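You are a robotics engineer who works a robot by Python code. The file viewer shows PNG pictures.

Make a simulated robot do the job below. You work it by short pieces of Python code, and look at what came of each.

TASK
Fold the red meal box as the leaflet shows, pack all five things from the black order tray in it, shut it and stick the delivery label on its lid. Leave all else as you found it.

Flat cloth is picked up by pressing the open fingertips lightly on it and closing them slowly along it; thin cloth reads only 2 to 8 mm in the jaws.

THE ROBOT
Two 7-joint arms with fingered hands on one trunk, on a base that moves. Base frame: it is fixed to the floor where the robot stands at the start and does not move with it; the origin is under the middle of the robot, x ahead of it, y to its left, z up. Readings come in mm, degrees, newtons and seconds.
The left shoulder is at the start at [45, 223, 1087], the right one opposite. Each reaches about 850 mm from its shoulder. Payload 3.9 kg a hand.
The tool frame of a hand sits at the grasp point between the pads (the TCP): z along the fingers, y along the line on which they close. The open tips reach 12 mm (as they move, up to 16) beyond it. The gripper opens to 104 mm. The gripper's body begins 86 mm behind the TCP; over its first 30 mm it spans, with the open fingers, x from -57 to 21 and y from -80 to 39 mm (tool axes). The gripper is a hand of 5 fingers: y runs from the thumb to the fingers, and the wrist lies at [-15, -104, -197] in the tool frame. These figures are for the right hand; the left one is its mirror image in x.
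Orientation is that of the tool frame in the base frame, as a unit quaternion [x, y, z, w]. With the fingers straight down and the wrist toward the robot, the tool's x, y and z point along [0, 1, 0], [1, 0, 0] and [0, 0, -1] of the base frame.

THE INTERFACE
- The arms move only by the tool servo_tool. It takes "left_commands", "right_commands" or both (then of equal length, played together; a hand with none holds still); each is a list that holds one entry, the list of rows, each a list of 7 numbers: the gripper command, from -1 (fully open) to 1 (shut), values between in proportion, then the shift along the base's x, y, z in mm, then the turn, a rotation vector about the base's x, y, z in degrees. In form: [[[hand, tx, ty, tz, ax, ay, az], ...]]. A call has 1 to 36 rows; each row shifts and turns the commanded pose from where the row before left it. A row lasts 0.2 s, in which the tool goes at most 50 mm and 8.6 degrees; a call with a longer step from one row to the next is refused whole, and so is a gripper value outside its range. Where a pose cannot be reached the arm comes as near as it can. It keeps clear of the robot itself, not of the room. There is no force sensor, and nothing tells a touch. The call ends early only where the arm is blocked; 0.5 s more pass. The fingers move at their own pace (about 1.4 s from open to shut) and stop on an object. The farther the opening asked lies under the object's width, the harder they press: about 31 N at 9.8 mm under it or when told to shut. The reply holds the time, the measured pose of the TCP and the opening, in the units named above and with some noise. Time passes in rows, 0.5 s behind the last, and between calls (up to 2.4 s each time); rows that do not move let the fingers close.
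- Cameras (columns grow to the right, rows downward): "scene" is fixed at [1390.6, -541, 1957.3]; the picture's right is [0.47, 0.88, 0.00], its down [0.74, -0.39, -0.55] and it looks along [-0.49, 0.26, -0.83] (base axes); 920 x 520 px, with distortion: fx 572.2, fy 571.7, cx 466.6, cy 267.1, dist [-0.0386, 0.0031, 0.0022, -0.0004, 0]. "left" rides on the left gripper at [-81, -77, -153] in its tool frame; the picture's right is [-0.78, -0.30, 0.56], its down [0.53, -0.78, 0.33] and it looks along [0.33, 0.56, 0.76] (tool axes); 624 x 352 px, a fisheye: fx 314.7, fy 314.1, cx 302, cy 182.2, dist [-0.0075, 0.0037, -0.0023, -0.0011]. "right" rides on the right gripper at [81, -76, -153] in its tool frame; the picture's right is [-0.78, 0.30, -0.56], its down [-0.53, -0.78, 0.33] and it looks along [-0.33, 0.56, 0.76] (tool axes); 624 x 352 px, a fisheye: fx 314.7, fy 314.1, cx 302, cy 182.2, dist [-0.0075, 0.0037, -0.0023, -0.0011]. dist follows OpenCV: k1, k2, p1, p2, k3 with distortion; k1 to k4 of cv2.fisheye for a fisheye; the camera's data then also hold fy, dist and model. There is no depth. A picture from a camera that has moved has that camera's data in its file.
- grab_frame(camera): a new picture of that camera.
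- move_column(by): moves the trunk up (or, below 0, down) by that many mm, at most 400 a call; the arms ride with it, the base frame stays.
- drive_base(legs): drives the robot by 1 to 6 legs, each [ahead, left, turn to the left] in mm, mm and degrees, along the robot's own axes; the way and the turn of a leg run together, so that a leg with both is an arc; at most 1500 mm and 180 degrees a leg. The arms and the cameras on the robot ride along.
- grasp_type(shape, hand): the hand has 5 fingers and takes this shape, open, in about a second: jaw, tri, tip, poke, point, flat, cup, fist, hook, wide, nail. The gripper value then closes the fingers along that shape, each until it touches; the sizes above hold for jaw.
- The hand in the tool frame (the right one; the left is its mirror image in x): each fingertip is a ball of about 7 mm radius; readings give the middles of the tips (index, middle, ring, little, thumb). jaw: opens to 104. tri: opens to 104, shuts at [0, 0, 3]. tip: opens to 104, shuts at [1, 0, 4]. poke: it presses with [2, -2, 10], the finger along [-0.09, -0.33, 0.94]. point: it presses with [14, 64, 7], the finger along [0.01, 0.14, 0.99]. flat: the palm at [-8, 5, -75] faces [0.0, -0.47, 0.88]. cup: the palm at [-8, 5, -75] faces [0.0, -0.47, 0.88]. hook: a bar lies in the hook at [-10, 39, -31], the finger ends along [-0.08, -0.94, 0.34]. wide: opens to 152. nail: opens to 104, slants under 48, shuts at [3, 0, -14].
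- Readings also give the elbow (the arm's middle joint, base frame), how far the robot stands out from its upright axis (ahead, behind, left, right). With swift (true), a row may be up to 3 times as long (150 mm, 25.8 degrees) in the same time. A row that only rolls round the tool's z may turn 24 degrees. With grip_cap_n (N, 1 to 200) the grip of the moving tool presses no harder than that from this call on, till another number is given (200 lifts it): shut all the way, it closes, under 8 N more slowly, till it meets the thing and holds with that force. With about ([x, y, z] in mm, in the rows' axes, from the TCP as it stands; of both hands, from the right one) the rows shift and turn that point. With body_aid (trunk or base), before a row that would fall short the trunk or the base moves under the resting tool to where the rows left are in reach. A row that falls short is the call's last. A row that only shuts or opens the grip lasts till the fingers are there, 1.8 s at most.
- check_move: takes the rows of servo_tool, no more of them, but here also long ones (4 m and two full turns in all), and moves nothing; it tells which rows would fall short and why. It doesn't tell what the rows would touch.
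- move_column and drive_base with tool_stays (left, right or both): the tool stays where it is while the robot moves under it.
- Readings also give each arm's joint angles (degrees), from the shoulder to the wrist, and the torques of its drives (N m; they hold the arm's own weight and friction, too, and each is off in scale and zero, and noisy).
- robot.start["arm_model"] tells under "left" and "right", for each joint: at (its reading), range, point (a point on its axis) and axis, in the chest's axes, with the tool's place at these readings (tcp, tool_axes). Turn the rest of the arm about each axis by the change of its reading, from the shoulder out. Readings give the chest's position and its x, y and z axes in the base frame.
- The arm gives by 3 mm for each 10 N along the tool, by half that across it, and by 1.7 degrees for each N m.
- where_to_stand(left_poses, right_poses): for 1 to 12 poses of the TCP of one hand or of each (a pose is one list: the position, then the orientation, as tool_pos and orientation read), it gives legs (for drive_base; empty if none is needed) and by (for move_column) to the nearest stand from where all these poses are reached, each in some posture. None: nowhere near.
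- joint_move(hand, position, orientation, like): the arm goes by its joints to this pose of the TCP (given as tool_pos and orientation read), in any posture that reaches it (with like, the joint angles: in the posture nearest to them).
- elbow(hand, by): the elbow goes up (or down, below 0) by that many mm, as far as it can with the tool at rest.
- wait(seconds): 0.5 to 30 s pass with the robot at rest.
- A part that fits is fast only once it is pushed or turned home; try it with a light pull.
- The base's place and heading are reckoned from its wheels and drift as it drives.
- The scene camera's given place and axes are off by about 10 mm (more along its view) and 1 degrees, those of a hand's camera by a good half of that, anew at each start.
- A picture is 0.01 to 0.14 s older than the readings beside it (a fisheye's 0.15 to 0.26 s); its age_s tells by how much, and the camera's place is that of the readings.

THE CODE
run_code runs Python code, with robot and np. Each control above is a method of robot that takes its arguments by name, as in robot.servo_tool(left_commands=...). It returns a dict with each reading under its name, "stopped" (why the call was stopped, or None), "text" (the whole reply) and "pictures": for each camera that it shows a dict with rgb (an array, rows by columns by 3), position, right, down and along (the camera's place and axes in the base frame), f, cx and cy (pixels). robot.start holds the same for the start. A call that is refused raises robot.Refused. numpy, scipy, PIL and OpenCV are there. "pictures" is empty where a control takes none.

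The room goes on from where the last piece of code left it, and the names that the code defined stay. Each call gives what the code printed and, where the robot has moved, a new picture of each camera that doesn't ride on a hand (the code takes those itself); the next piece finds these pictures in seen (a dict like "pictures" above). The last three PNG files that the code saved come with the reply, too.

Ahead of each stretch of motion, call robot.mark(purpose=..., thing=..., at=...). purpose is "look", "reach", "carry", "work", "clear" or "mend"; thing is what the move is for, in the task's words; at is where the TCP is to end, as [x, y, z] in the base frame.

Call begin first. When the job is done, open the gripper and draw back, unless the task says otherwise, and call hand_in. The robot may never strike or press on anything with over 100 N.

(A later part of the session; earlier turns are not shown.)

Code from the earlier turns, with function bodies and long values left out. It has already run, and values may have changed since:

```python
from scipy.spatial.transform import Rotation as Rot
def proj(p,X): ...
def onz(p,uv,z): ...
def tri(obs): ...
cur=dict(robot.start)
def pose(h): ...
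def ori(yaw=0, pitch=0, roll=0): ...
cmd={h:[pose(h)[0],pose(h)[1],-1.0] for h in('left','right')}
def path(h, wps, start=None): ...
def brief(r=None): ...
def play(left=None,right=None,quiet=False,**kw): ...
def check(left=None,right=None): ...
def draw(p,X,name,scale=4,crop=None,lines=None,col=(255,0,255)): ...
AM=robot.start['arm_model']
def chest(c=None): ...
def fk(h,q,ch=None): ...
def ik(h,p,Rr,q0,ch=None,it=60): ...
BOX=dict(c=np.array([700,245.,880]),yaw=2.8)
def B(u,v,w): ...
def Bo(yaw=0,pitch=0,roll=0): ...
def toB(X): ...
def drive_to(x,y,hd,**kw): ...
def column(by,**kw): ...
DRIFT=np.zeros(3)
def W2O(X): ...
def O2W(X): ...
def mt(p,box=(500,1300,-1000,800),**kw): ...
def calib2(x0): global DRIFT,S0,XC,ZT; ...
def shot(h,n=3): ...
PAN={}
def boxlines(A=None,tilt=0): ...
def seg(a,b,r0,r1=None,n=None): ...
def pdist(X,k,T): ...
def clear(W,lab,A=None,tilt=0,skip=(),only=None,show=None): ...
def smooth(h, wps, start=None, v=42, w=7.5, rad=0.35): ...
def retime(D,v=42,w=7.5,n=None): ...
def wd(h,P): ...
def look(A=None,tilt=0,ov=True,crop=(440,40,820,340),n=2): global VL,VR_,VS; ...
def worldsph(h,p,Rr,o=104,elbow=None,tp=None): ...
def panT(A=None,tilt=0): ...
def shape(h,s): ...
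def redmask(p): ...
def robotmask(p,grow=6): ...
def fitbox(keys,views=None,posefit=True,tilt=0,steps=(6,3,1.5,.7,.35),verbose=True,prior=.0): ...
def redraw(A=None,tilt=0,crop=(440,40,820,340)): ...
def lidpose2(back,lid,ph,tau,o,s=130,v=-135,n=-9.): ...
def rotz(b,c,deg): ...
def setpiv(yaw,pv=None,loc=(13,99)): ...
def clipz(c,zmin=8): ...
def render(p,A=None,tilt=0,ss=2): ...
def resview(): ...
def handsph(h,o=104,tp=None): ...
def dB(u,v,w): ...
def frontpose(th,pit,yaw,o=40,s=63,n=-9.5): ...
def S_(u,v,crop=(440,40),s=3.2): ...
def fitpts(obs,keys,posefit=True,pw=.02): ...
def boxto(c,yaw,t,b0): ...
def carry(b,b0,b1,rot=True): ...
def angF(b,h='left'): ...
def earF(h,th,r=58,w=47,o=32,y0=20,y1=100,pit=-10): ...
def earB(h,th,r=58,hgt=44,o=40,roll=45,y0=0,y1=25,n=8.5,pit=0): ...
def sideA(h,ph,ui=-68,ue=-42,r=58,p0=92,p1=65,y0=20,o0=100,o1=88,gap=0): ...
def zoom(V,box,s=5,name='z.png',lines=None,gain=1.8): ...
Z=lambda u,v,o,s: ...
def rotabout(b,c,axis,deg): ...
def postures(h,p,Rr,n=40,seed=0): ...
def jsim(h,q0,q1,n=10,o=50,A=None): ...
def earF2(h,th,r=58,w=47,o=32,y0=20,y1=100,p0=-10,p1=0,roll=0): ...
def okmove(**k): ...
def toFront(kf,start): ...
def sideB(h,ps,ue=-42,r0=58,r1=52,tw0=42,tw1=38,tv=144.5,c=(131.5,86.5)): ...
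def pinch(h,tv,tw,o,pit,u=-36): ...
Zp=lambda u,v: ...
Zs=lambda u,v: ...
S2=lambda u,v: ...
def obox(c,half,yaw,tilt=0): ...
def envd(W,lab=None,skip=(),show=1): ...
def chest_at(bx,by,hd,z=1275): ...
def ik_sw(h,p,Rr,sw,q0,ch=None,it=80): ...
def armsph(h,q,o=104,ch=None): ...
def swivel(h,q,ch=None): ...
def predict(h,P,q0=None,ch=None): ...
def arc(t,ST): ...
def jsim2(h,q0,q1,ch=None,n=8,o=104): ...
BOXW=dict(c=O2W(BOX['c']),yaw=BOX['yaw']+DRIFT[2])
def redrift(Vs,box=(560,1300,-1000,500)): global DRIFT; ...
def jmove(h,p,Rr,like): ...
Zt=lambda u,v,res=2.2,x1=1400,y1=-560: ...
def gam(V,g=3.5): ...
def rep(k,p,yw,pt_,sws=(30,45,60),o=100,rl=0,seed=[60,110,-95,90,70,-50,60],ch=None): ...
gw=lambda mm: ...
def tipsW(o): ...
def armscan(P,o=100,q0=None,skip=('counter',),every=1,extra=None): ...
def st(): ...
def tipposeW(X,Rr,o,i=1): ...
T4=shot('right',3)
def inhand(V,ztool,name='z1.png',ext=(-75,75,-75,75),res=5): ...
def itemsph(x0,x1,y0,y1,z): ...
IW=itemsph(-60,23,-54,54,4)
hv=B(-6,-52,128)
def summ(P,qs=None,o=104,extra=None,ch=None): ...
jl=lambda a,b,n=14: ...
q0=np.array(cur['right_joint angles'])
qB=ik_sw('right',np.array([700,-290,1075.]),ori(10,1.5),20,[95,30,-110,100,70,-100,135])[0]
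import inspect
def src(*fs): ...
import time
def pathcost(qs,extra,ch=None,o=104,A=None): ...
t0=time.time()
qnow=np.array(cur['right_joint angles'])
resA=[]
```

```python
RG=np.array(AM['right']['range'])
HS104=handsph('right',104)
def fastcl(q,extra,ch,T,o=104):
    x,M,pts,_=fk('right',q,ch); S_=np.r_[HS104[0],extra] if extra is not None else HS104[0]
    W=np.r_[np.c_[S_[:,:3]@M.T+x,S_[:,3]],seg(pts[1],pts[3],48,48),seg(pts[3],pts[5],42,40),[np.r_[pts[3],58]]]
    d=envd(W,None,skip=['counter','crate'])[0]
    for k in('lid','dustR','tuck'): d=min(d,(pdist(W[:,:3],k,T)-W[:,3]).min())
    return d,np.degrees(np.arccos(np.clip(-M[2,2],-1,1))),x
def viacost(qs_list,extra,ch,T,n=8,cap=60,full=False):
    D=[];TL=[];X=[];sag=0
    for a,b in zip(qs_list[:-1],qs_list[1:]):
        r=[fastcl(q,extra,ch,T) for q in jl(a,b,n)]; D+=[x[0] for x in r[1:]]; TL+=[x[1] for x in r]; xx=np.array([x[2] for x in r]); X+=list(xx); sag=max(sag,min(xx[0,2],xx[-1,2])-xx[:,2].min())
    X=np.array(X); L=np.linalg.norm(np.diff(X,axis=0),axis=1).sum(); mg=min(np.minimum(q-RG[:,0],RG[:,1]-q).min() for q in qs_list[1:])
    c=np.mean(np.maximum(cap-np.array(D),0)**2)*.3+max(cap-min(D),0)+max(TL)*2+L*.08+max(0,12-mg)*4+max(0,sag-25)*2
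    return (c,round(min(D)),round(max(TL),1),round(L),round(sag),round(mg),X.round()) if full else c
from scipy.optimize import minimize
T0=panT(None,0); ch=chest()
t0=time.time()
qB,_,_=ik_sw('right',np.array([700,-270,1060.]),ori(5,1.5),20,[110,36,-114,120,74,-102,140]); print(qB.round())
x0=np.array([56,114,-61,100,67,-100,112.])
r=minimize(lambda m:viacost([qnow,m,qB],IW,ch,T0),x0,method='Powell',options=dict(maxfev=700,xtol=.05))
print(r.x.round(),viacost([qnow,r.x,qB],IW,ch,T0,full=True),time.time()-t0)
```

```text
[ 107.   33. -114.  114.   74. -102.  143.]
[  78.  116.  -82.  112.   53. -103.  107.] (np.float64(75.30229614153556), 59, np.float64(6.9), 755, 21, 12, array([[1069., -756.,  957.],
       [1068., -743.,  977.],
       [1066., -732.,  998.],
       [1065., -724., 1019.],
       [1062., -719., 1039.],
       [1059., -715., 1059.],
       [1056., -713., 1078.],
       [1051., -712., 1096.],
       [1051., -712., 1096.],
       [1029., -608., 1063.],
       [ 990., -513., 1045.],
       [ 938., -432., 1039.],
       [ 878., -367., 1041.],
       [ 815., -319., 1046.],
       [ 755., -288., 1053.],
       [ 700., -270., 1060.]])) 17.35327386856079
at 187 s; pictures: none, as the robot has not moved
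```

```python
qM=r.x.copy(); xM,MM,_,_=fk('right',qM)
robot.mark(purpose='carry',thing='waffle',at=B(-4,-52,18).round().tolist())
r1=jmove('right',xM,Rot.from_matrix(MM),qM)
qa=np.array(cur['right_joint angles'])
cc=viacost([qa,qB],IW,chest(),T0,full=True); print(cc[:6])
if not r1['stopped'] and np.abs(qa-qM).max()<10 and cc[1]>40 and cur['right_opening']>98:
    r2=jmove('right',np.array([700,-270,1060.]),ori(5,1.5),qB)
    V=shot('right',2); draw(V,None,'r.png',2,lines=boxlines())
```

```text
left [ 380.9 -247.1 1063.8] err [-0.6 -0.6 -0.3] ang [ 0.1 -0.1  0. ] open 70.2 jaw q [96.8, 55.0, -100.5, 123.4, -76.6, 48.6, 158.3]
right [1049.8 -711.9 1095.8] err [-1.1 -0.1 -0.2] ang [-0.2 -0.  -0.2] open 105.7 wide q [75.3, 116.9, -80.4, 112.2, 54.4, -101.6, 108.0]
t 189.6 base [361.1, -604.0, 69.8] trunk [-388.0, 3.0] chest [350.8, -632.2, 1273.3]
elbow [814.5, -890.4, 1310.5] swivel 7.0
(np.float64(77.63549391542098), 53, np.float64(7.9), 606, 27, 13)
left [ 381.1 -247.  1063.6] err [-0.4 -0.5 -0.5] ang [0. 0. 0.] open 70.2 jaw q [96.9, 55.0, -100.5, 123.5, -76.6, 48.7, 158.4]
right [ 700.7 -269.3 1060.3] err [0.7 0.7 0.3] ang [ 0.2 -0.   0.1] open 99.9 wide q [106.5, 33.6, -113.0, 114.7, 73.8, -103.0, 143.2]
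t 193.7 base [361.1, -604.0, 69.8] trunk [-388.0, 3.0] chest [350.2, -627.2, 1274.2]
elbow [821.7, -472.3, 1345.5] swivel 19.0
at 194 s; pictures: scene, r.png
```

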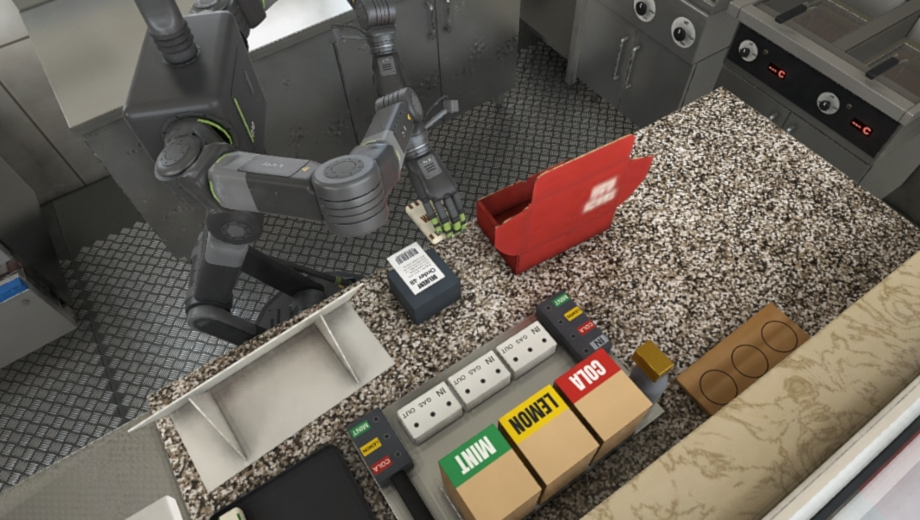

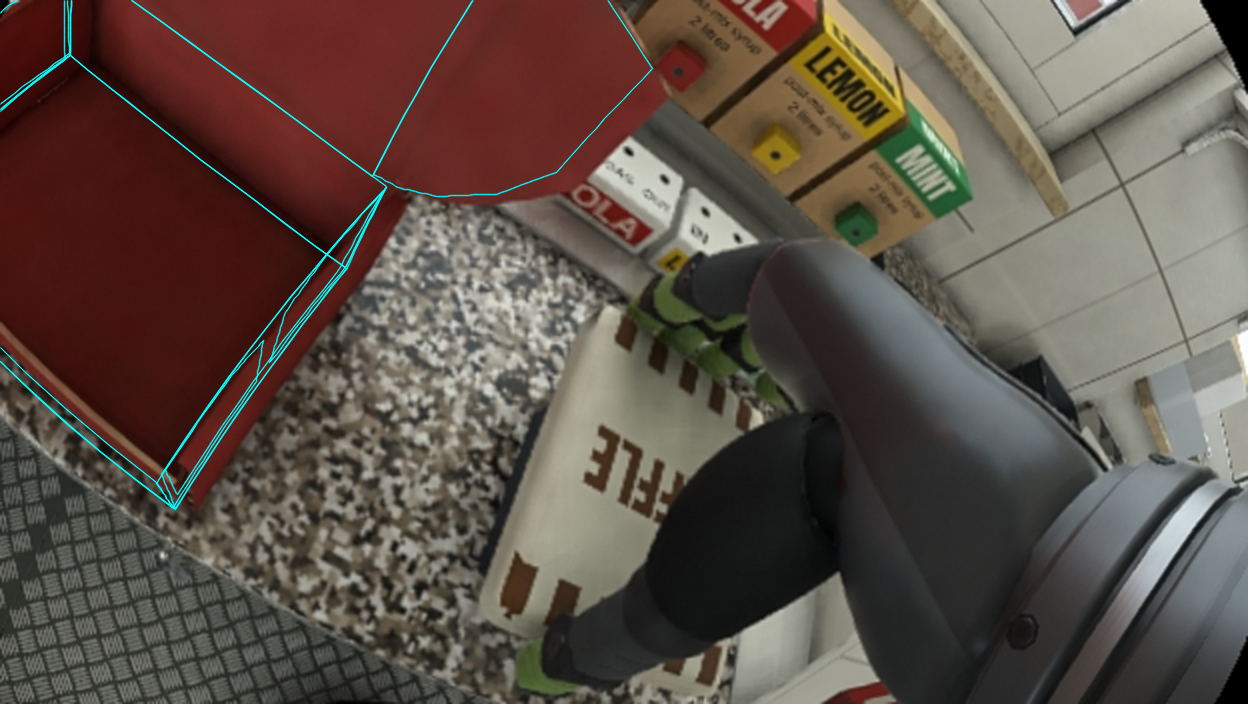

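```python
VR_=shot('right',3); VS=shot('scene',3); VL=shot('left',3)
print(cur['right_fingertips'],cur['right_opening'])
zoom(VS,(385,160,500,270),8,'z.png',gain=1.3)
zoom(VR_,(220,120,420,352),4.5,'z1.png',gain=1.4)
draw(VL,None,'l.png',2,lines=boxlines())
```

```text
[[5.3, 61.2, 1.0], [-9.5, 60.3, 3.4], [-25.6, 60.4, 0.3], [-42.9, 53.6, -17.2], [-1.5, -62.2, 0.7]] 99.9
at 194 s; pictures: z.png, z1.png, l.png
```

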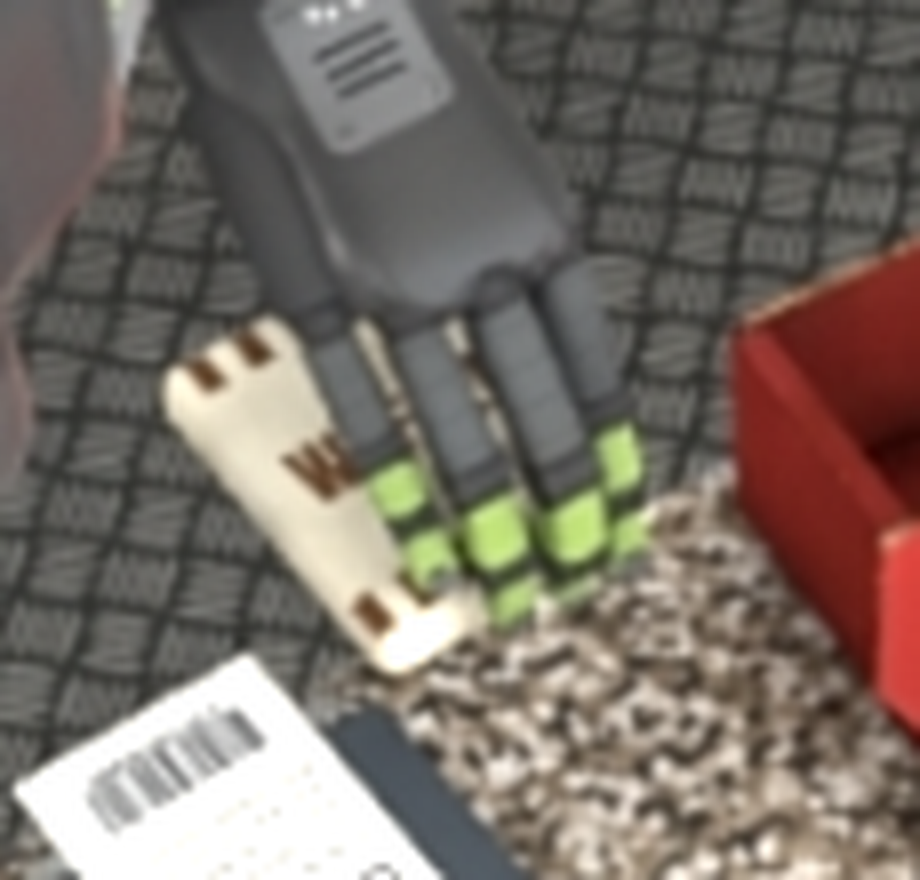

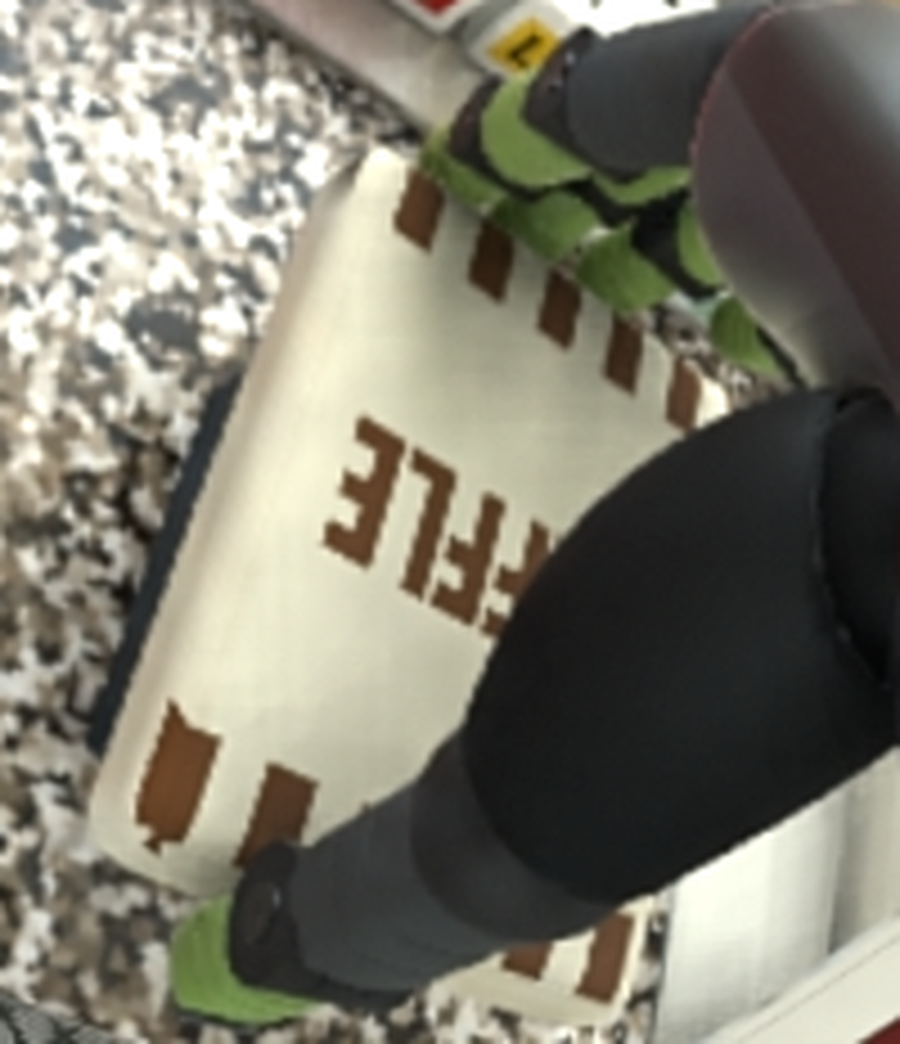

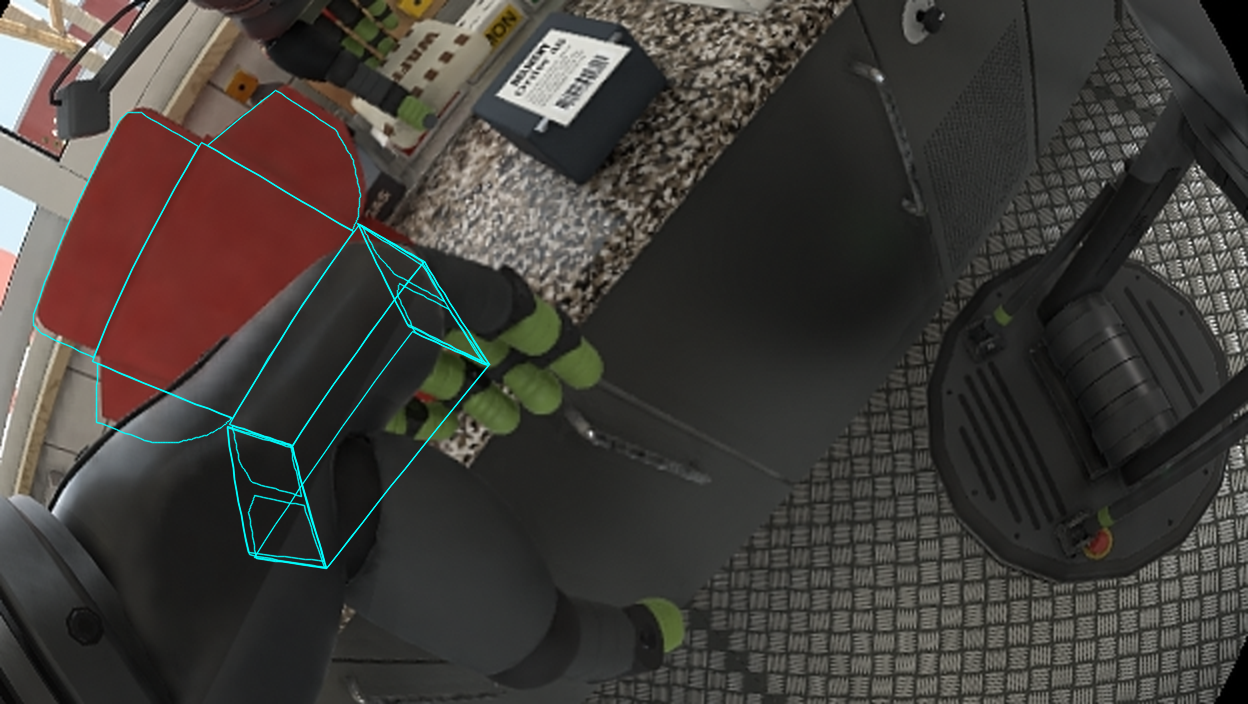

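```python
cands=[k for k,v in globals().items() if isinstance(v,dict) and 'rgb' in v and 'position' in v]
print([(k,np.round(globals()[k]['position']).tolist()) for k in cands if k[0] in 'TVW'])
zoom(T4,(220,120,420,352),4.5,'z.png',gain=1.4)
print([ (np.round(x,0)).tolist() for x in [pose('right')[0]]])
```

```text
[('VL', [292.0, -306.0, 1210.0]), ('VR_', [614.0, -196.0, 1213.0]), ('VS', [1386.0, -567.0, 1976.0]), ('VL2', [501.0, 425.0, 1080.0]), ('VR2', [649.0, -15.0, 1207.0]), ('V1', [429.0, 21.0, 1059.0]), ('V', [614.0, -196.0, 1213.0]), ('VRa', [544.0, 6.0, 1059.0]), ('VLa', [533.0, 354.0, 1039.0]), ('V2', [550.0, -244.0, 1263.0]), ('T1', [1020.0, -652.0, 1245.0]), ('T1b', [1020.0, -652.0, 1245.0]), ('T2', [1141.0, -663.0, 1110.0]), ('T3', [1138.0, -675.0, 1068.0]), ('T4', [1138.0, -662.0, 1108.0])]
[[701.0, -269.0, 1060.0]]
at 194 s; pictures: z.png
```

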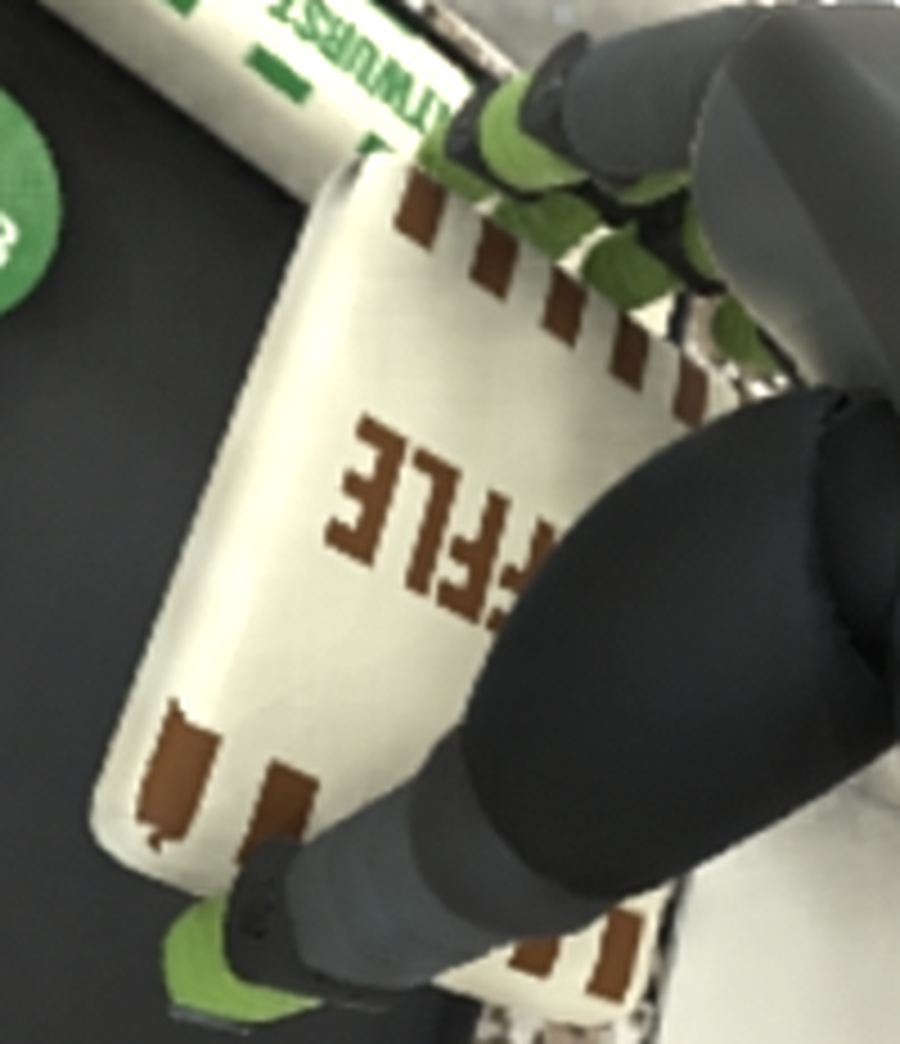

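```python
p,Rr=pose('right')
for d in([0,0],[4,30],[7,59]):
    W,lab=worldsph('right',p+[d[0],d[1],0],Rr,108); print(d,clear(W,lab,only=['lid','dustR','tuck','front','sideR']),envd(W,lab,skip=['counter']))
print(PAN.keys() if isinstance(PAN,dict) else PAN)
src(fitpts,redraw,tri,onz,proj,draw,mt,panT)
```

```text
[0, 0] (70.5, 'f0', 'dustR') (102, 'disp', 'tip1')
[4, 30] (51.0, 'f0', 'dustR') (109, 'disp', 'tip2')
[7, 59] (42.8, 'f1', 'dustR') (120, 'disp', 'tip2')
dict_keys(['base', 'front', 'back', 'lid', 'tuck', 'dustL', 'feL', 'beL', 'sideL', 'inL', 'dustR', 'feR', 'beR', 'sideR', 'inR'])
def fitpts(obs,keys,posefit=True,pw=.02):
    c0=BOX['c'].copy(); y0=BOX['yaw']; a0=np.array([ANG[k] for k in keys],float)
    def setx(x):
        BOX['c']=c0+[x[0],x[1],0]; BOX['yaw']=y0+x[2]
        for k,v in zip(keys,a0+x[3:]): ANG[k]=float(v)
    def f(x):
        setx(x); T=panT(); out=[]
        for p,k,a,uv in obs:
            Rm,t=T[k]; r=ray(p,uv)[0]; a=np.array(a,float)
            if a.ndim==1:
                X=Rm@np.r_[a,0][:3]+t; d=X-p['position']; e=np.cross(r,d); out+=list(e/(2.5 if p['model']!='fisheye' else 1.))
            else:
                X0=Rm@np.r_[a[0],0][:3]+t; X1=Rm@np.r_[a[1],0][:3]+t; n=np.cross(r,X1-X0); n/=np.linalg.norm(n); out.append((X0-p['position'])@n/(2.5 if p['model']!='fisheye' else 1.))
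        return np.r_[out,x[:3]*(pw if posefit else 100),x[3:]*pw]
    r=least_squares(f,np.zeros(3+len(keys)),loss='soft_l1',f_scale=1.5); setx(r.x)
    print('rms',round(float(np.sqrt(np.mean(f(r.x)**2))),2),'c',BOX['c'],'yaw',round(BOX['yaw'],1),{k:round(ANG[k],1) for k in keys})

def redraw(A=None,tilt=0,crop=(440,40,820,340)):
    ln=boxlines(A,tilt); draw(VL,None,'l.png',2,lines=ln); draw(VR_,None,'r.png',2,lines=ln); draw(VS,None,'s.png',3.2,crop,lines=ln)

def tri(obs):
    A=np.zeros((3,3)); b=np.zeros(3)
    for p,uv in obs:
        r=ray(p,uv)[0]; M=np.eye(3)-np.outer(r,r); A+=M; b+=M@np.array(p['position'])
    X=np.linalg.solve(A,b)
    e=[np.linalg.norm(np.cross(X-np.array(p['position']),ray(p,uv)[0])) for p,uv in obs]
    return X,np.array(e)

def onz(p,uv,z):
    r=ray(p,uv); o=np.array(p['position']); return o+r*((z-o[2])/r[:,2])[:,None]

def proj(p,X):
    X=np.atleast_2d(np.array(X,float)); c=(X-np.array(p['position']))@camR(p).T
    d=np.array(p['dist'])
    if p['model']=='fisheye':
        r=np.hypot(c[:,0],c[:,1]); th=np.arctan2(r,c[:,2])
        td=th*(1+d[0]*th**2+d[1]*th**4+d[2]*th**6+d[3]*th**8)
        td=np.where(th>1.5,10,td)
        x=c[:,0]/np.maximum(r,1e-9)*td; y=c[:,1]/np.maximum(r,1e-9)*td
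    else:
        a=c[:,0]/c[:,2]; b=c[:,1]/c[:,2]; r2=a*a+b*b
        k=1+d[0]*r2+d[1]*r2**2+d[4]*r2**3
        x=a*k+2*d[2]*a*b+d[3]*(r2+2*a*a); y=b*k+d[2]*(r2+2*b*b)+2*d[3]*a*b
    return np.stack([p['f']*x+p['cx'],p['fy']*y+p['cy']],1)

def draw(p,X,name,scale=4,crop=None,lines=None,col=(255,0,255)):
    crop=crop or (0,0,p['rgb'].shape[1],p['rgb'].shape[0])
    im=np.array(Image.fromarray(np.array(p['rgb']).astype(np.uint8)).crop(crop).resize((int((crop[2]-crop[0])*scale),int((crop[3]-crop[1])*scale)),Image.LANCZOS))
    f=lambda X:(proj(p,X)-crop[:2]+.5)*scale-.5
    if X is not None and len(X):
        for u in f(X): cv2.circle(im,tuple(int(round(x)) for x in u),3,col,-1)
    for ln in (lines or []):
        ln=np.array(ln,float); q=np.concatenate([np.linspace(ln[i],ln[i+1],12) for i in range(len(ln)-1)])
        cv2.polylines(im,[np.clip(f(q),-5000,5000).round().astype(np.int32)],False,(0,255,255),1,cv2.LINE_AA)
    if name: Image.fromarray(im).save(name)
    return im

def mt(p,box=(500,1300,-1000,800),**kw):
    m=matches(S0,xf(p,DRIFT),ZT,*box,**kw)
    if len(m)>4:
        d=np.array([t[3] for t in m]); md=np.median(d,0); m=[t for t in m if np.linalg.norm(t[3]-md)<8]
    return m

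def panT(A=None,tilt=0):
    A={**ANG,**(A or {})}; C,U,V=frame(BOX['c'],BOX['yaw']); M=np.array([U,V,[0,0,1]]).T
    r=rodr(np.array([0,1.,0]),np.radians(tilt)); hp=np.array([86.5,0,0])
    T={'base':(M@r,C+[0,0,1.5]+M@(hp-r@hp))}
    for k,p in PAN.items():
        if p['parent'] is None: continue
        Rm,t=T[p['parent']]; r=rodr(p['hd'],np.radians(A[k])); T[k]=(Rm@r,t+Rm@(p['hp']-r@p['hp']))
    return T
at 194 s; pictures: none, as the robot has not moved
```

```python
VB0=VR_
drive_to(368.5,-545,70); brief(); print(cur['right_opening'])
VR_=shot('right',3); VS=shot('scene',3); VL=shot('left',3)
d0=DRIFT.copy(); redrift([VR_]); print(d0,DRIFT)
BOX['c']=W2O(BOXW['c'][None])[0] if W2O(BOXW['c'][None]).ndim==2 else W2O(BOXW['c']); BOX['yaw']=BOXW['yaw']-DRIFT[2]; print(BOX)
zoom(VR_,(0,0,330,330),3.6,'z.png',lines=boxlines(),gain=2.0)
zoom(VR_,(0,0,330,330),3.6,'z1.png',gain=2.0)
```

```text
[57.94967203431619, 13.326631280922882, 0.20000000000000284] None
left [ 385.5 -187.3 1063.8] err [0. 0. 0.] ang [0. 0. 0.] open 70.2 jaw q [96.9, 55.0, -100.5, 123.7, -76.7, 48.7, 158.6]
right [ 705.8 -211.7 1060.6] err [0. 0. 0.] ang [0. 0. 0.] open 100.0 wide q [106.5, 33.5, -113.0, 114.8, 74.1, -103.2, 143.2]
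t 195.4 base [366.8, -544.0, 70.0] trunk [-388.0, 4.0] chest [358.1, -569.2, 1272.7]
100.0
60 [-5.2  5.4  0. ]
drift [-5.  13.7  1. ] res 0.13
57 [ 0. -0.  0.]
drift [-5.2 13.7  1.1] res 0.11
[0.8 8.4 0.9] [-5.2 13.7  1.1]
{'c': array([728.7, -19.8, 880.2]), 'yaw': np.float64(1.6069115062828314)}
at 195 s; pictures: scene, z.png, z1.png
```

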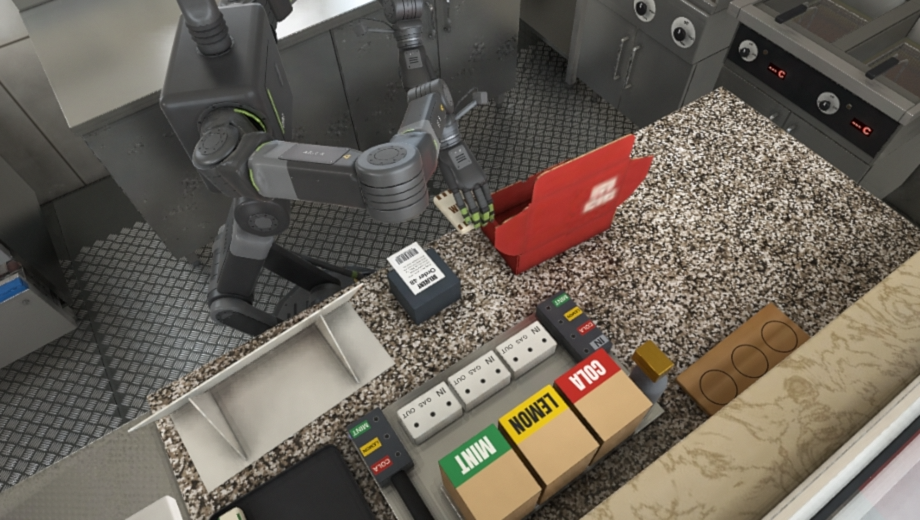

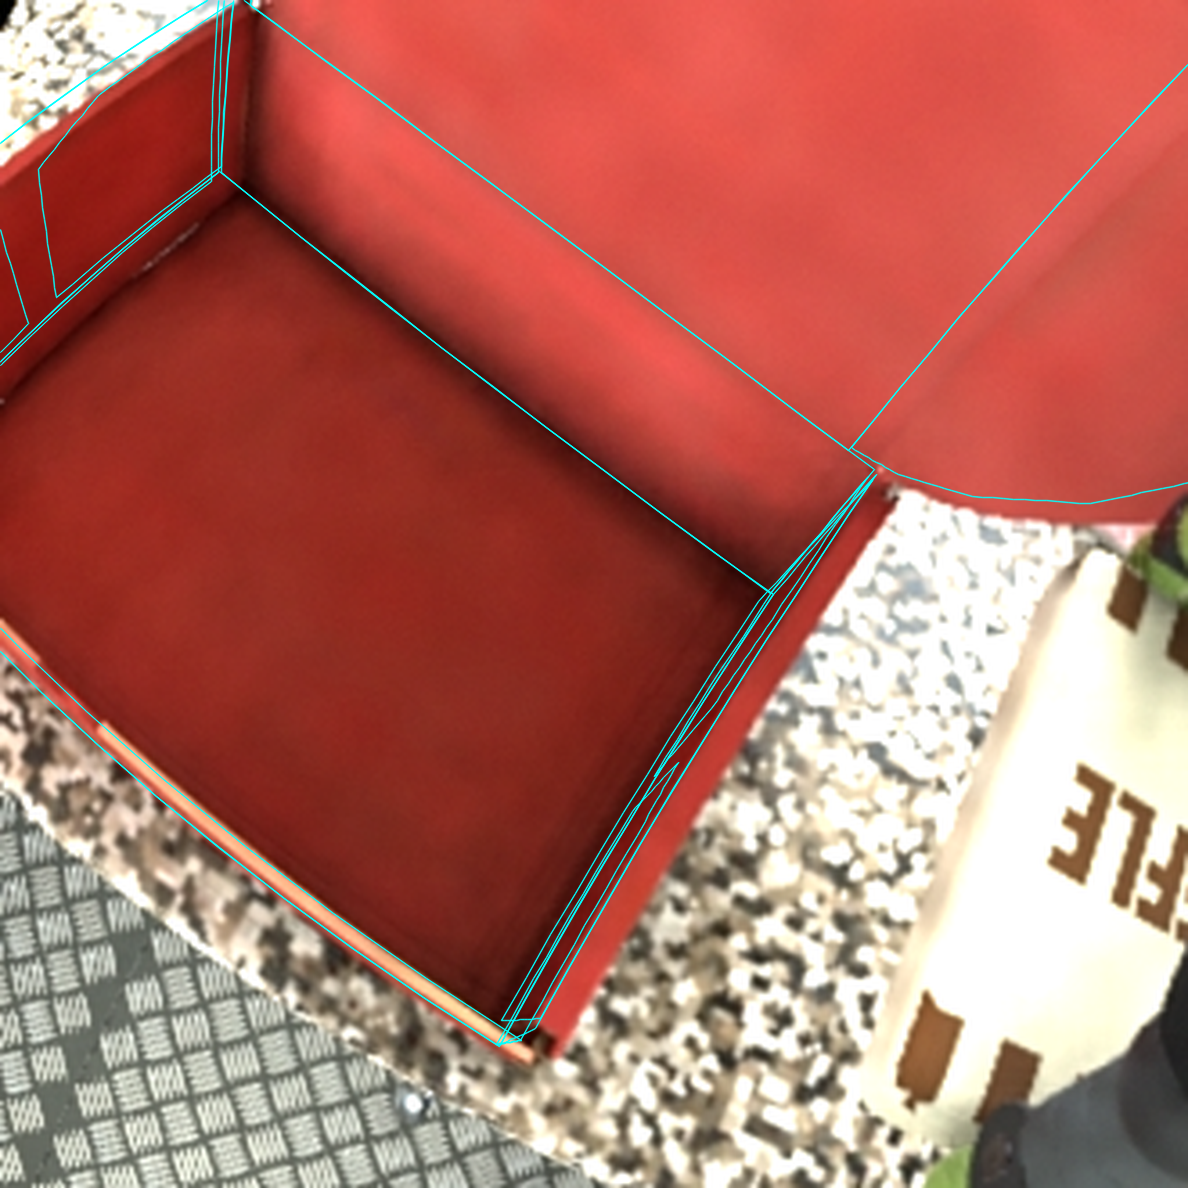

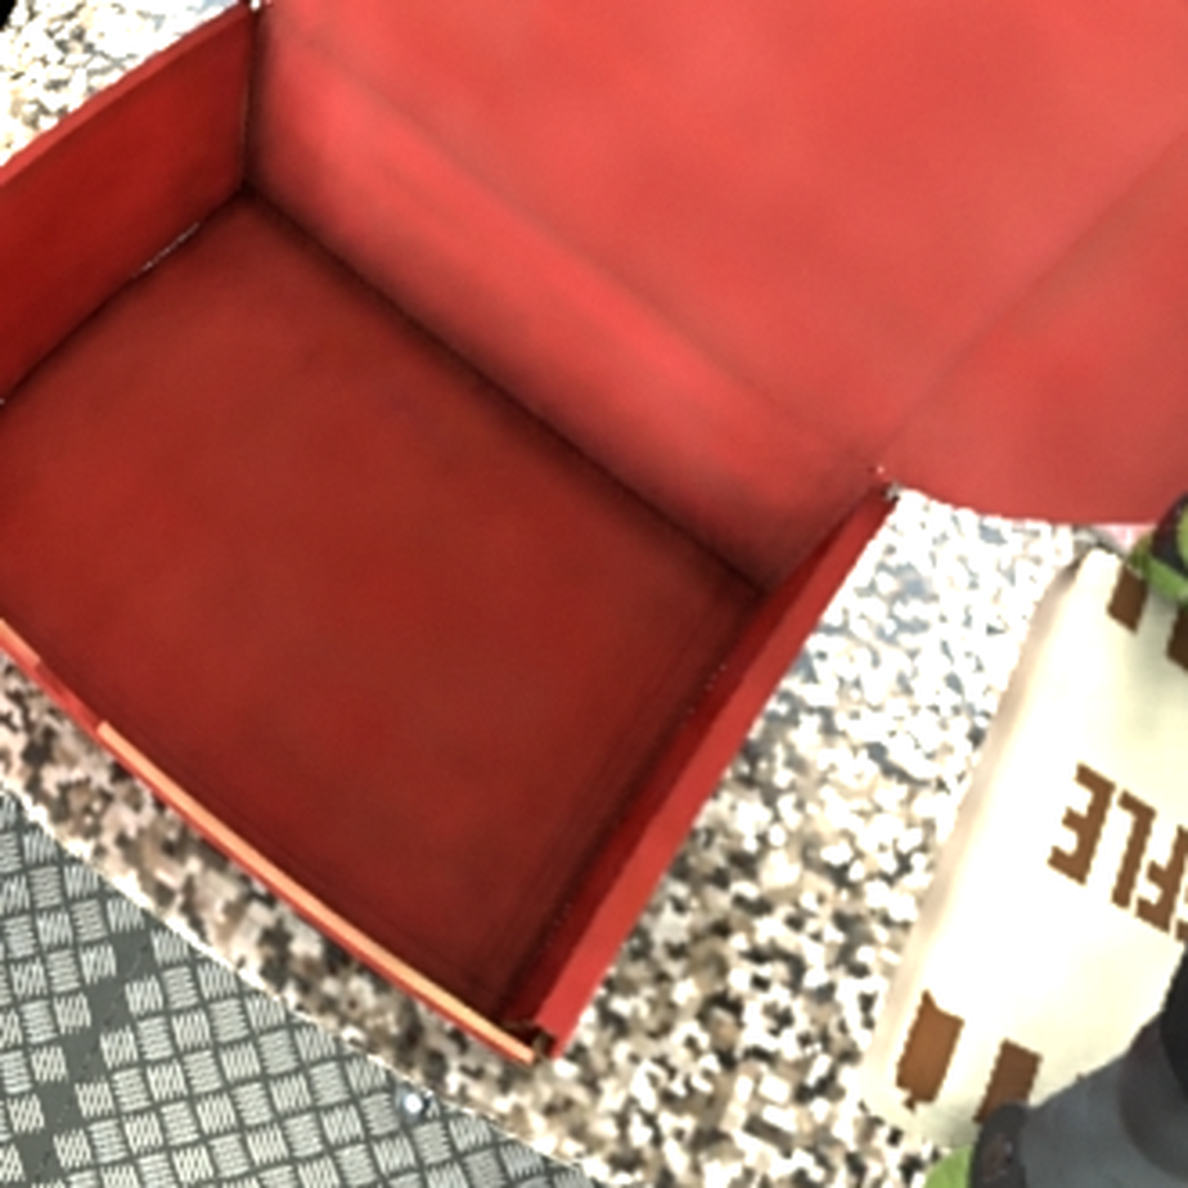

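```python
VB1=VR_
for nm,uv,w in [('floor BL',(245,190),3),('floor BR',(762,595),3),('floor FR',(493,1020),3),('front top R',(533,1060),82),('back top R',(892,492),82),('lid hinge R',(880,469),82),('lid hinge L',(257,3),82),('sideR top front out',(577,1025),83),('sideR top front in',(545,1022),83),('sideR top back in',(868,490),83),('left wall top a',(0,183),83),('left wall top b',(245,12),83),('left floor a',(0,402),3),('front top mid',(100,730),82)]:
    X=onz(VR_,Z(uv[0],uv[1],(0,0),3.6),BOX['c'][2]+w); print(nm,toB(X).round(1))
```

```text
floor BL [[ 86.2 116.7   3. ]]
floor BR [[  82.9 -130.     3. ]]
floor FR [[ -81.1 -128.     3. ]]
front top R [[ -91.8 -136.2   82. ]]
back top R [[  88. -140.   82.]]
lid hinge R [[  92.  -133.5   82. ]]
lid hinge L [[ 92.8 123.4  82. ]]
sideR top front out [[ -80.1 -140.9   83. ]]
sideR top front in [[ -83.3 -134.5   83. ]]
sideR top back in [[  82.6 -134.    83. ]]
left wall top a [[ -9.3 122.5  83. ]]
left wall top b [[ 86.3 121.7  83. ]]
left floor a [[-31.  119.1   3. ]]
front top mid [[-90.3 -17.2  82. ]]
at 195 s; pictures: none, as the robot has not moved
```

```python
BOX['c']=B(0,-6,0); BOX['yaw']-=0.7
BOXW={'c':O2W(BOX['c'][None])[0],'yaw':BOX['yaw']+DRIFT[2]}; print(BOX,BOXW)
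cmd['right'][2]=1.
P=smooth('right',[dict(p=B(-14,-110,150),R=Bo(1,1.5)),dict(p=B(-4,-51,125),R=Bo(0,1.5),r=25),dict(p=B(-4,-51,45))],v=38)
P+=path('right',[dict(p=B(-4,-51,25),v=12),dict(p=B(-4,-51,17),v=8)],start=P[-1])
qs=armscan(P,108,extra=IW); print(okmove(right=P))
```

```text
{'c': array([728.9, -25.8, 880.2]), 'yaw': np.float64(0.9069115062828315)} {'c': array([724.2, -11.6, 880.2]), 'yaw': np.float64(1.9888568021065824)}
0 [711, -178, 1047] [104, 30, -113, 106, 73, -101, 140] sw 20.0 d 412 (109, 'disp', 'item') (40.4, 'tip2', 'dustR')
1 [716, -144, 1033] [102, 26, -114, 96, 72, -99, 137] sw 21.0 d 449 (124, 'disp', 'item') (36.9, 'tip2', 'dustR')
2 [721, -110, 1019] [99, 22, -114, 86, 71, -96, 133] sw 21.0 d 486 (122, 'manif', 'tip0') (32.4, 'tip2', 'lid')
3 [725, -81, 998] [96, 18, -115, 77, 70, -93, 130] sw 22.0 d 519 (107, 'manif', 'tip0') (25.6, 'item', 'sideR')
4 [726, -77, 962] [92, 16, -116, 73, 69, -90, 130] sw 22.0 d 530 (96, 'manif', 'tip0') (14.3, 'thumb', 'front')
5 [726, -77, 925] [88, 15, -117, 70, 67, -87, 131] sw 23.0 d 540 (95, 'manif', 'f1') (10.5, 'thumb', 'front')
6 [726, -77, 915] [87, 14, -117, 69, 66, -86, 131] sw 23.0 d 542 (94, 'manif', 'f1') (7.3, 'thumb', 'front')
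7 [726, -77, 905] [86, 14, -118, 68, 66, -86, 132] sw 23.0 d 546 (94, 'manif', 'f1') (6.9, 'thumb', 'front')
8 [726, -77, 897] [85, 13, -118, 67, 65, -85, 132] sw 23.0 d 548 (94, 'manif', 'f1') (6.6, 'thumb', 'front')
(True, 'every row is in reach')
at 195 s; pictures: scene
```

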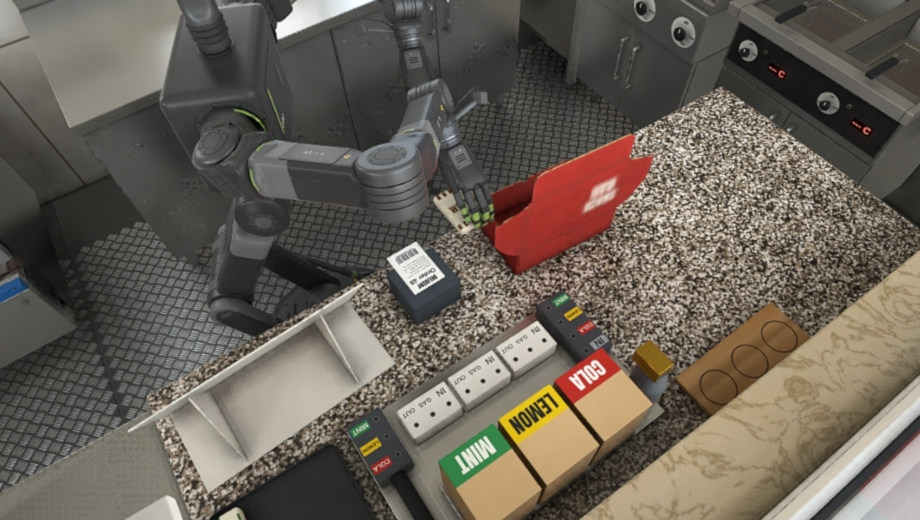

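```python
P=smooth('right',[dict(p=B(-14,-110,150),R=Bo(1,1.5)),dict(p=B(-2,-51,125),R=Bo(0,1.5),r=25),dict(p=B(-2,-51,45))],v=38)
P+=path('right',[dict(p=B(-2,-51,25),v=12),dict(p=B(-2,-51,17),v=8)],start=P[-1])
robot.mark(purpose='carry',thing='waffle',at=P[-1][0].round().tolist())
play(right=P,grip_cap_n=14)
print(cur['right_fingertips'])
VR_=shot('right',3); q=dict(VR_); q['rgb']=np.clip(VR_['rgb']*1.6,0,255); draw(q,None,'r.png',2,lines=boxlines())
```

```text
left [ 385.1 -187.7 1063.8] err [-0.4 -0.4  0. ] ang [ 0.1 -0.2  0. ] open 70.2 jaw q [96.8, 55.0, -100.6, 123.6, -76.8, 48.6, 158.5]
right [727.2 -75.8 896.6] err [-0.5  1.  -0.6] ang [-0.3  0.   0.4] open 99.9 wide q [84.6, 13.5, -117.6, 66.8, 64.7, -85.0, 131.2]
t 197.7 base [366.8, -544.3, 70.0] trunk [-388.0, 4.0] chest [356.1, -569.3, 1273.7]
[[5.3, 61.2, 1.0], [-10.6, 60.0, 2.8], [-26.9, 61.2, -0.3], [-42.9, 53.6, -17.2], [-0.5, -62.1, 1.9]]
at 198 s; pictures: scene, r.png
```

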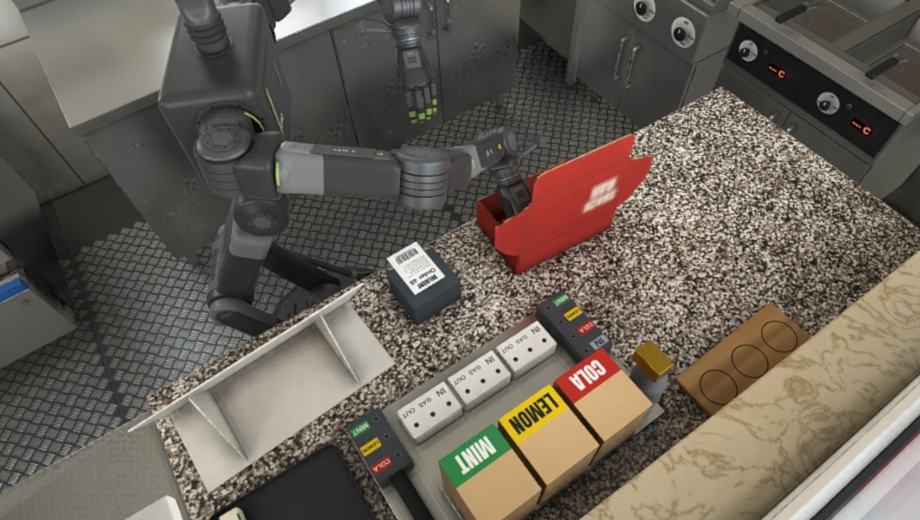

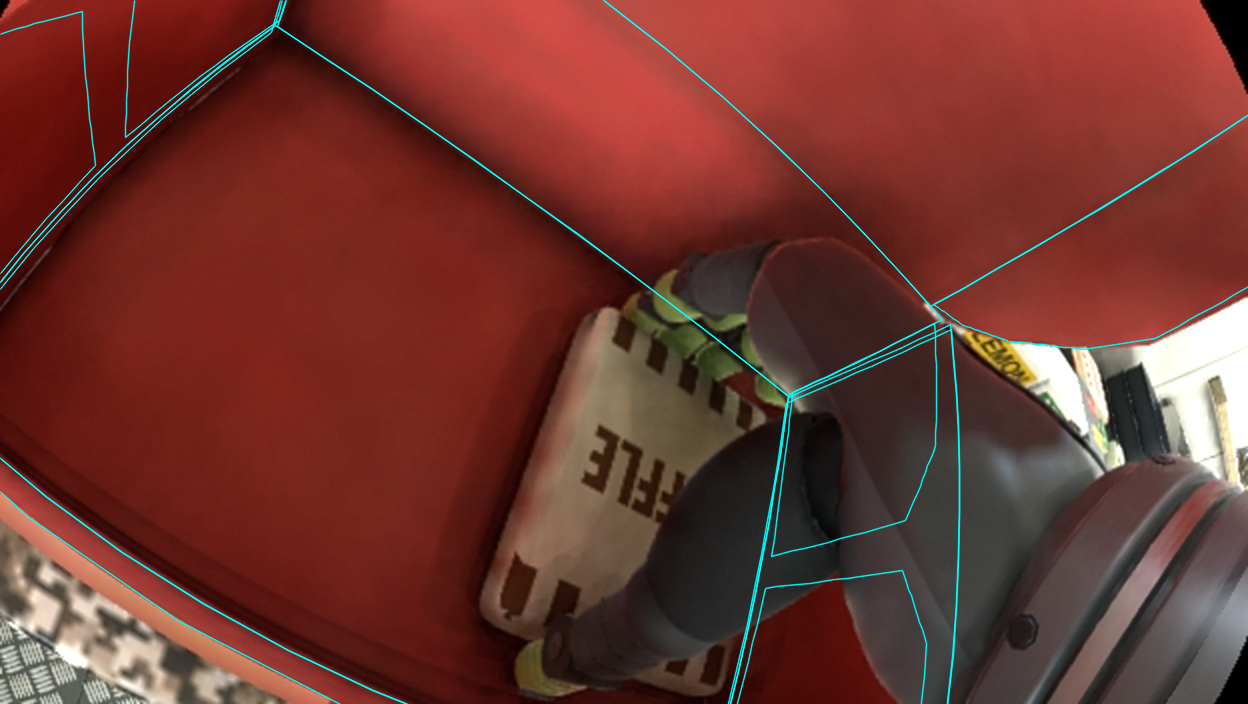

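```python
ch=chest(); T0=panT(None,0)
sh=np.array([6.,-5.3,0])*0.5
HERB=np.array([1146,-781.])+sh[:2]
Prel=path('right',[dict(g=gw(117),n=2)])
Pup=smooth('right',[dict(p=B(-2,-51,135),r=30),dict(p=B(-25,-190,190),R=Bo(0,1.5),g=gw(64))],start=Prel[-1])
qs=predict('right',Prel+Pup); qS=qs[-1]; print(qS.round(),pathcost(qs,None)[:2])
for yw in(-35,-50,-65):
  for zh in (1000,1060):
    for sw in(10,20,30,40):
        pH=np.r_[HERB-[15,0]*np.array(zh>1000),zh]; Rr=ori(yw,1.5)
        qH,e,m=ik_sw('right',pH,Rr,sw,[70,116,-82,100,60,-90,107])
        if qH is None: continue
        c=viacost([qS,qH],None,ch,T0,n=12,full=True)
        Pd=path('right',[dict(p=np.r_[HERB,ZT+18])],start=[pH,Rr,0]); qd=predict('right',Pd,qH)
        print(yw,zh,sw,qH.round().astype(int).tolist(),c[1:6],'| pick',qd[-1].round().astype(int).tolist(),pathcost(qd,None)[0])
```

```text
[ 106.   34. -111.  114.   76. -106.  146.] ((9, 'front', 'thumb', 0), 1)
-35 1000 10 [91, 124, -105, 84, 52, -64, 79] (-16, np.float64(12.0), 819, 4, 23) | pick [99, 118, -128, 76, 47, -51, 90] (-2, 'leaflet', 'fore', 2)
-35 1000 20 [80, 123, -103, 84, 57, -58, 84] (-9, np.float64(14.9), 811, 35, 24) | pick [87, 114, -126, 76, 52, -45, 97] (19, 'leaflet', 'fore', 2)
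-35 1000 30 [68, 121, -100, 84, 61, -52, 88] (-38, np.float64(18.4), 812, 68, 26) | pick [73, 111, -122, 76, 56, -40, 103] (35, 'leaflet', 'fore', 2)
-35 1000 40 [56, 120, -97, 84, 66, -46, 92] (-43, np.float64(22.2), 822, 102, 27) | pick [59, 108, -115, 76, 59, -35, 108] (46, 'leaflet', 'fore', 2)
-35 1060 10 [82, 128, -93, 90, 57, -69, 77] (-4, np.float64(14.5), 794, 48, 19) | pick [93, 116, -127, 76, 50, -48, 94] (9, 'leaflet', 'fore', 3)
-35 1060 20 [71, 127, -91, 90, 62, -62, 81] (-2, np.float64(18.1), 793, 84, 20) | pick [80, 112, -124, 76, 54, -42, 100] (29, 'leaflet', 'fore', 3)
-35 1060 30 [60, 127, -89, 90, 67, -56, 85] (-38, np.float64(21.9), 801, 117, 20) | pick [66, 109, -119, 76, 57, -37, 105] (41, 'leaflet', 'fore', 3)
-35 1060 40 [48, 128, -88, 90, 72, -49, 88] (-43, np.float64(25.7), 816, 148, 19) | pick [53, 107, -113, 76, 60, -33, 110] (50, 'leaflet', 'fore', 3)
-50 1000 10 [92, 120, -105, 81, 51, -74, 92] (-10, np.float64(9.5), 820, 3, 27) | pick [98, 113, -129, 73, 52, -60, 103] (13, 'leaflet', 'fore', 2)
-50 1000 20 [79, 118, -102, 81, 57, -69, 96] (-2, np.float64(12.5), 810, 33, 29) | pick [84, 109, -125, 73, 58, -54, 108] (33, 'leaflet', 'fore', 2)
-50 1000 30 [66, 117, -98, 81, 63, -63, 100] (-39, np.float64(16.6), 809, 69, 30) | pick [68, 106, -118, 73, 63, -49, 112] (48, 'leaflet', 'fore', 2)
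-50 1000 40 [52, 116, -93, 81, 69, -57, 103] (-44, np.float64(21.1), 819, 104, 31) | pick [53, 104, -109, 73, 68, -44, 114] (59, 'leaflet', 'fore', 2)
-50 1060 10 [81, 123, -92, 87, 56, -79, 90] (3, np.float64(11.9), 795, 46, 24) | pick [89, 110, -127, 73, 56, -56, 106] (26, 'leaflet', 'fore', 3)
-50 1060 20 [69, 123, -89, 87, 62, -73, 94] (2, np.float64(15.8), 792, 83, 24) | pick [74, 107, -121, 73, 61, -51, 110] (42, 'leaflet', 'fore', 3)
-50 1060 30 [57, 123, -86, 87, 68, -67, 97] (-36, np.float64(20.0), 799, 118, 24) | pick [60, 105, -114, 73, 66, -46, 113] (54, 'leaflet', 'fore', 3)
-50 1060 40 [45, 124, -84, 87, 74, -60, 100] (-43, np.float64(24.3), 815, 149, 23) | pick [46, 104, -106, 73, 69, -43, 115] (62, 'leaflet', 'fore', 3)
-65 1000 10 [93, 114, -106, 75, 54, -83, 103] (-3, np.float64(7.5), 823, 1, 32) | pick [99, 107, -133, 67, 60, -67, 113] (27, 'leaflet', 'fore', 2)
-65 1000 20 [79, 113, -101, 75, 61, -78, 106] (-3, np.float64(10.7), 810, 31, 34) | pick [81, 103, -125, 67, 67, -61, 116] (47, 'leaflet', 'fore', 2)
-65 1000 30 [64, 112, -95, 75, 68, -72, 109] (-42, np.float64(15.6), 808, 70, 35) | pick [64, 101, -115, 67, 73, -57, 118] (58, 'leaflet', 'fore', 2)
-65 1000 40 [48, 112, -89, 75, 75, -66, 111] (-43, np.float64(20.9), 819, 107, 35) | pick [47, 100, -103, 67, 77, -53, 119] (65, 'leaflet', 'fore', 2)
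-65 1060 10 [81, 118, -91, 82, 58, -89, 102] (3, np.float64(9.8), 797, 43, 26) | pick [86, 104, -127, 67, 66, -62, 115] (43, 'leaflet', 'fore', 3)
-65 1060 20 [67, 118, -87, 82, 65, -83, 105] (4, np.float64(14.2), 793, 83, 29) | pick [70, 102, -118, 67, 71, -58, 117] (55, 'leaflet', 'fore', 3)
-65 1060 30 [54, 119, -83, 82, 72, -76, 108] (-36, np.float64(18.9), 799, 119, 28) | pick [55, 100, -109, 67, 75, -55, 118] (62, 'leaflet', 'fore', 3)
-65 1060 40 [41, 120, -80, 82, 79, -70, 109] (-43, np.float64(23.8), 814, 151, 27) | pick [41, 100, -99, 67, 79, -52, 119] (68, 'leaflet', 'fore', 3)
at 198 s; pictures: none, as the robot has not moved
```

```python
def plan_hover(qS,pick,Rp,extra=None,x0=None,ch=None,dz=(90,230),cap=55,capd=45,back=False,maxfev=220):
    ch=ch or chest(); T=panT(None,0)
    def build(x):
        pH=pick+np.array([x[0]*40,x[1]*40,np.clip(160+x[2]*60,*dz)]); Rr=Rot.from_euler('z',x[3]*15,degrees=True)*Rp
        qH,e,m=ik_sw('right',pH,Rr,10+x[4]*10,[78,116,-82,100,58,-95,107],ch,it=25)
        return pH,Rr,qH
    def f(x,full=False):
        pH,Rr,qH=build(x)
        if qH is None: return 1e4
        c=viacost([qS,qH],extra,ch,T,n=10,cap=cap,full=True)
        Pd=[[pH*(1-t)+pick*t,Rot.from_euler('z',x[3]*15*(1-t),degrees=True)*Rp,0] for t in(.5,1)]; qd=predict('right',Pd,qH,ch)
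        W,lab=armsph('right',qd[-1],80,ch); d=envd(W,lab,skip=['counter','crate','manif'])
        cost=c[0]-(c[2]*1.5 if extra is None else 0)+max(0,capd-d[0])*2+.12*np.linalg.norm(pH-pick)+abs(x[3])*3
        return (pH,Rr,qH,c[1:6],qd[-1].round(),d) if full else cost
    r=minimize(f,np.zeros(5) if x0 is None else x0,method='Nelder-Mead',options=dict(maxfev=maxfev,initial_simplex=np.r_[[np.zeros(5)],np.eye(5)*.7]+(0 if x0 is None else x0)))
    return f(r.x,True)
t0=time.time()
for vS,wS in((-245,185),):
    Pup=smooth('right',[dict(p=B(-2,-51,135),r=30),dict(p=B(-30,vS,wS),R=Bo(3,1.5),g=gw(64))],start=Prel[-1])
    qS=predict('right',Prel+Pup)[-1]; print(qS.round(),Pup[-1][0].round())
    for yw in(-45,-60):
        o=plan_hover(qS,np.r_[HERB,ZT+18],ori(yw,1.5)); print(yw,o[0].round(),o[1].as_euler('zyx',degrees=True).round(),o[2].round(),o[3:],time.time()-t0)
```

```text
[ 107.   39. -112.  127.   76. -107.  151.] [ 703. -271. 1065.]
-45 [1012. -618. 1127.] [-45.   1. 179.] [  66.  119.  -67.  119.   66. -103.  114.] ((55, np.float64(12.8), 500, 23, 12), array([  69.,  108., -119.,   74.,   61.,  -46.,  109.]), (45, 'leaflet', 'fore')) 7.710606336593628
-60 [1011. -652. 1127.] [-40.   1. 179.] [  69.  123.  -71.  119.   66. -103.  114.] ((55, np.float64(12.4), 529, 23, 12), array([  73.,  104., -120.,   69.,   67.,  -56.,  115.]), (49, 'leaflet', 'fore')) 14.666200160980225
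at 198 s; pictures: none, as the robot has not moved
```

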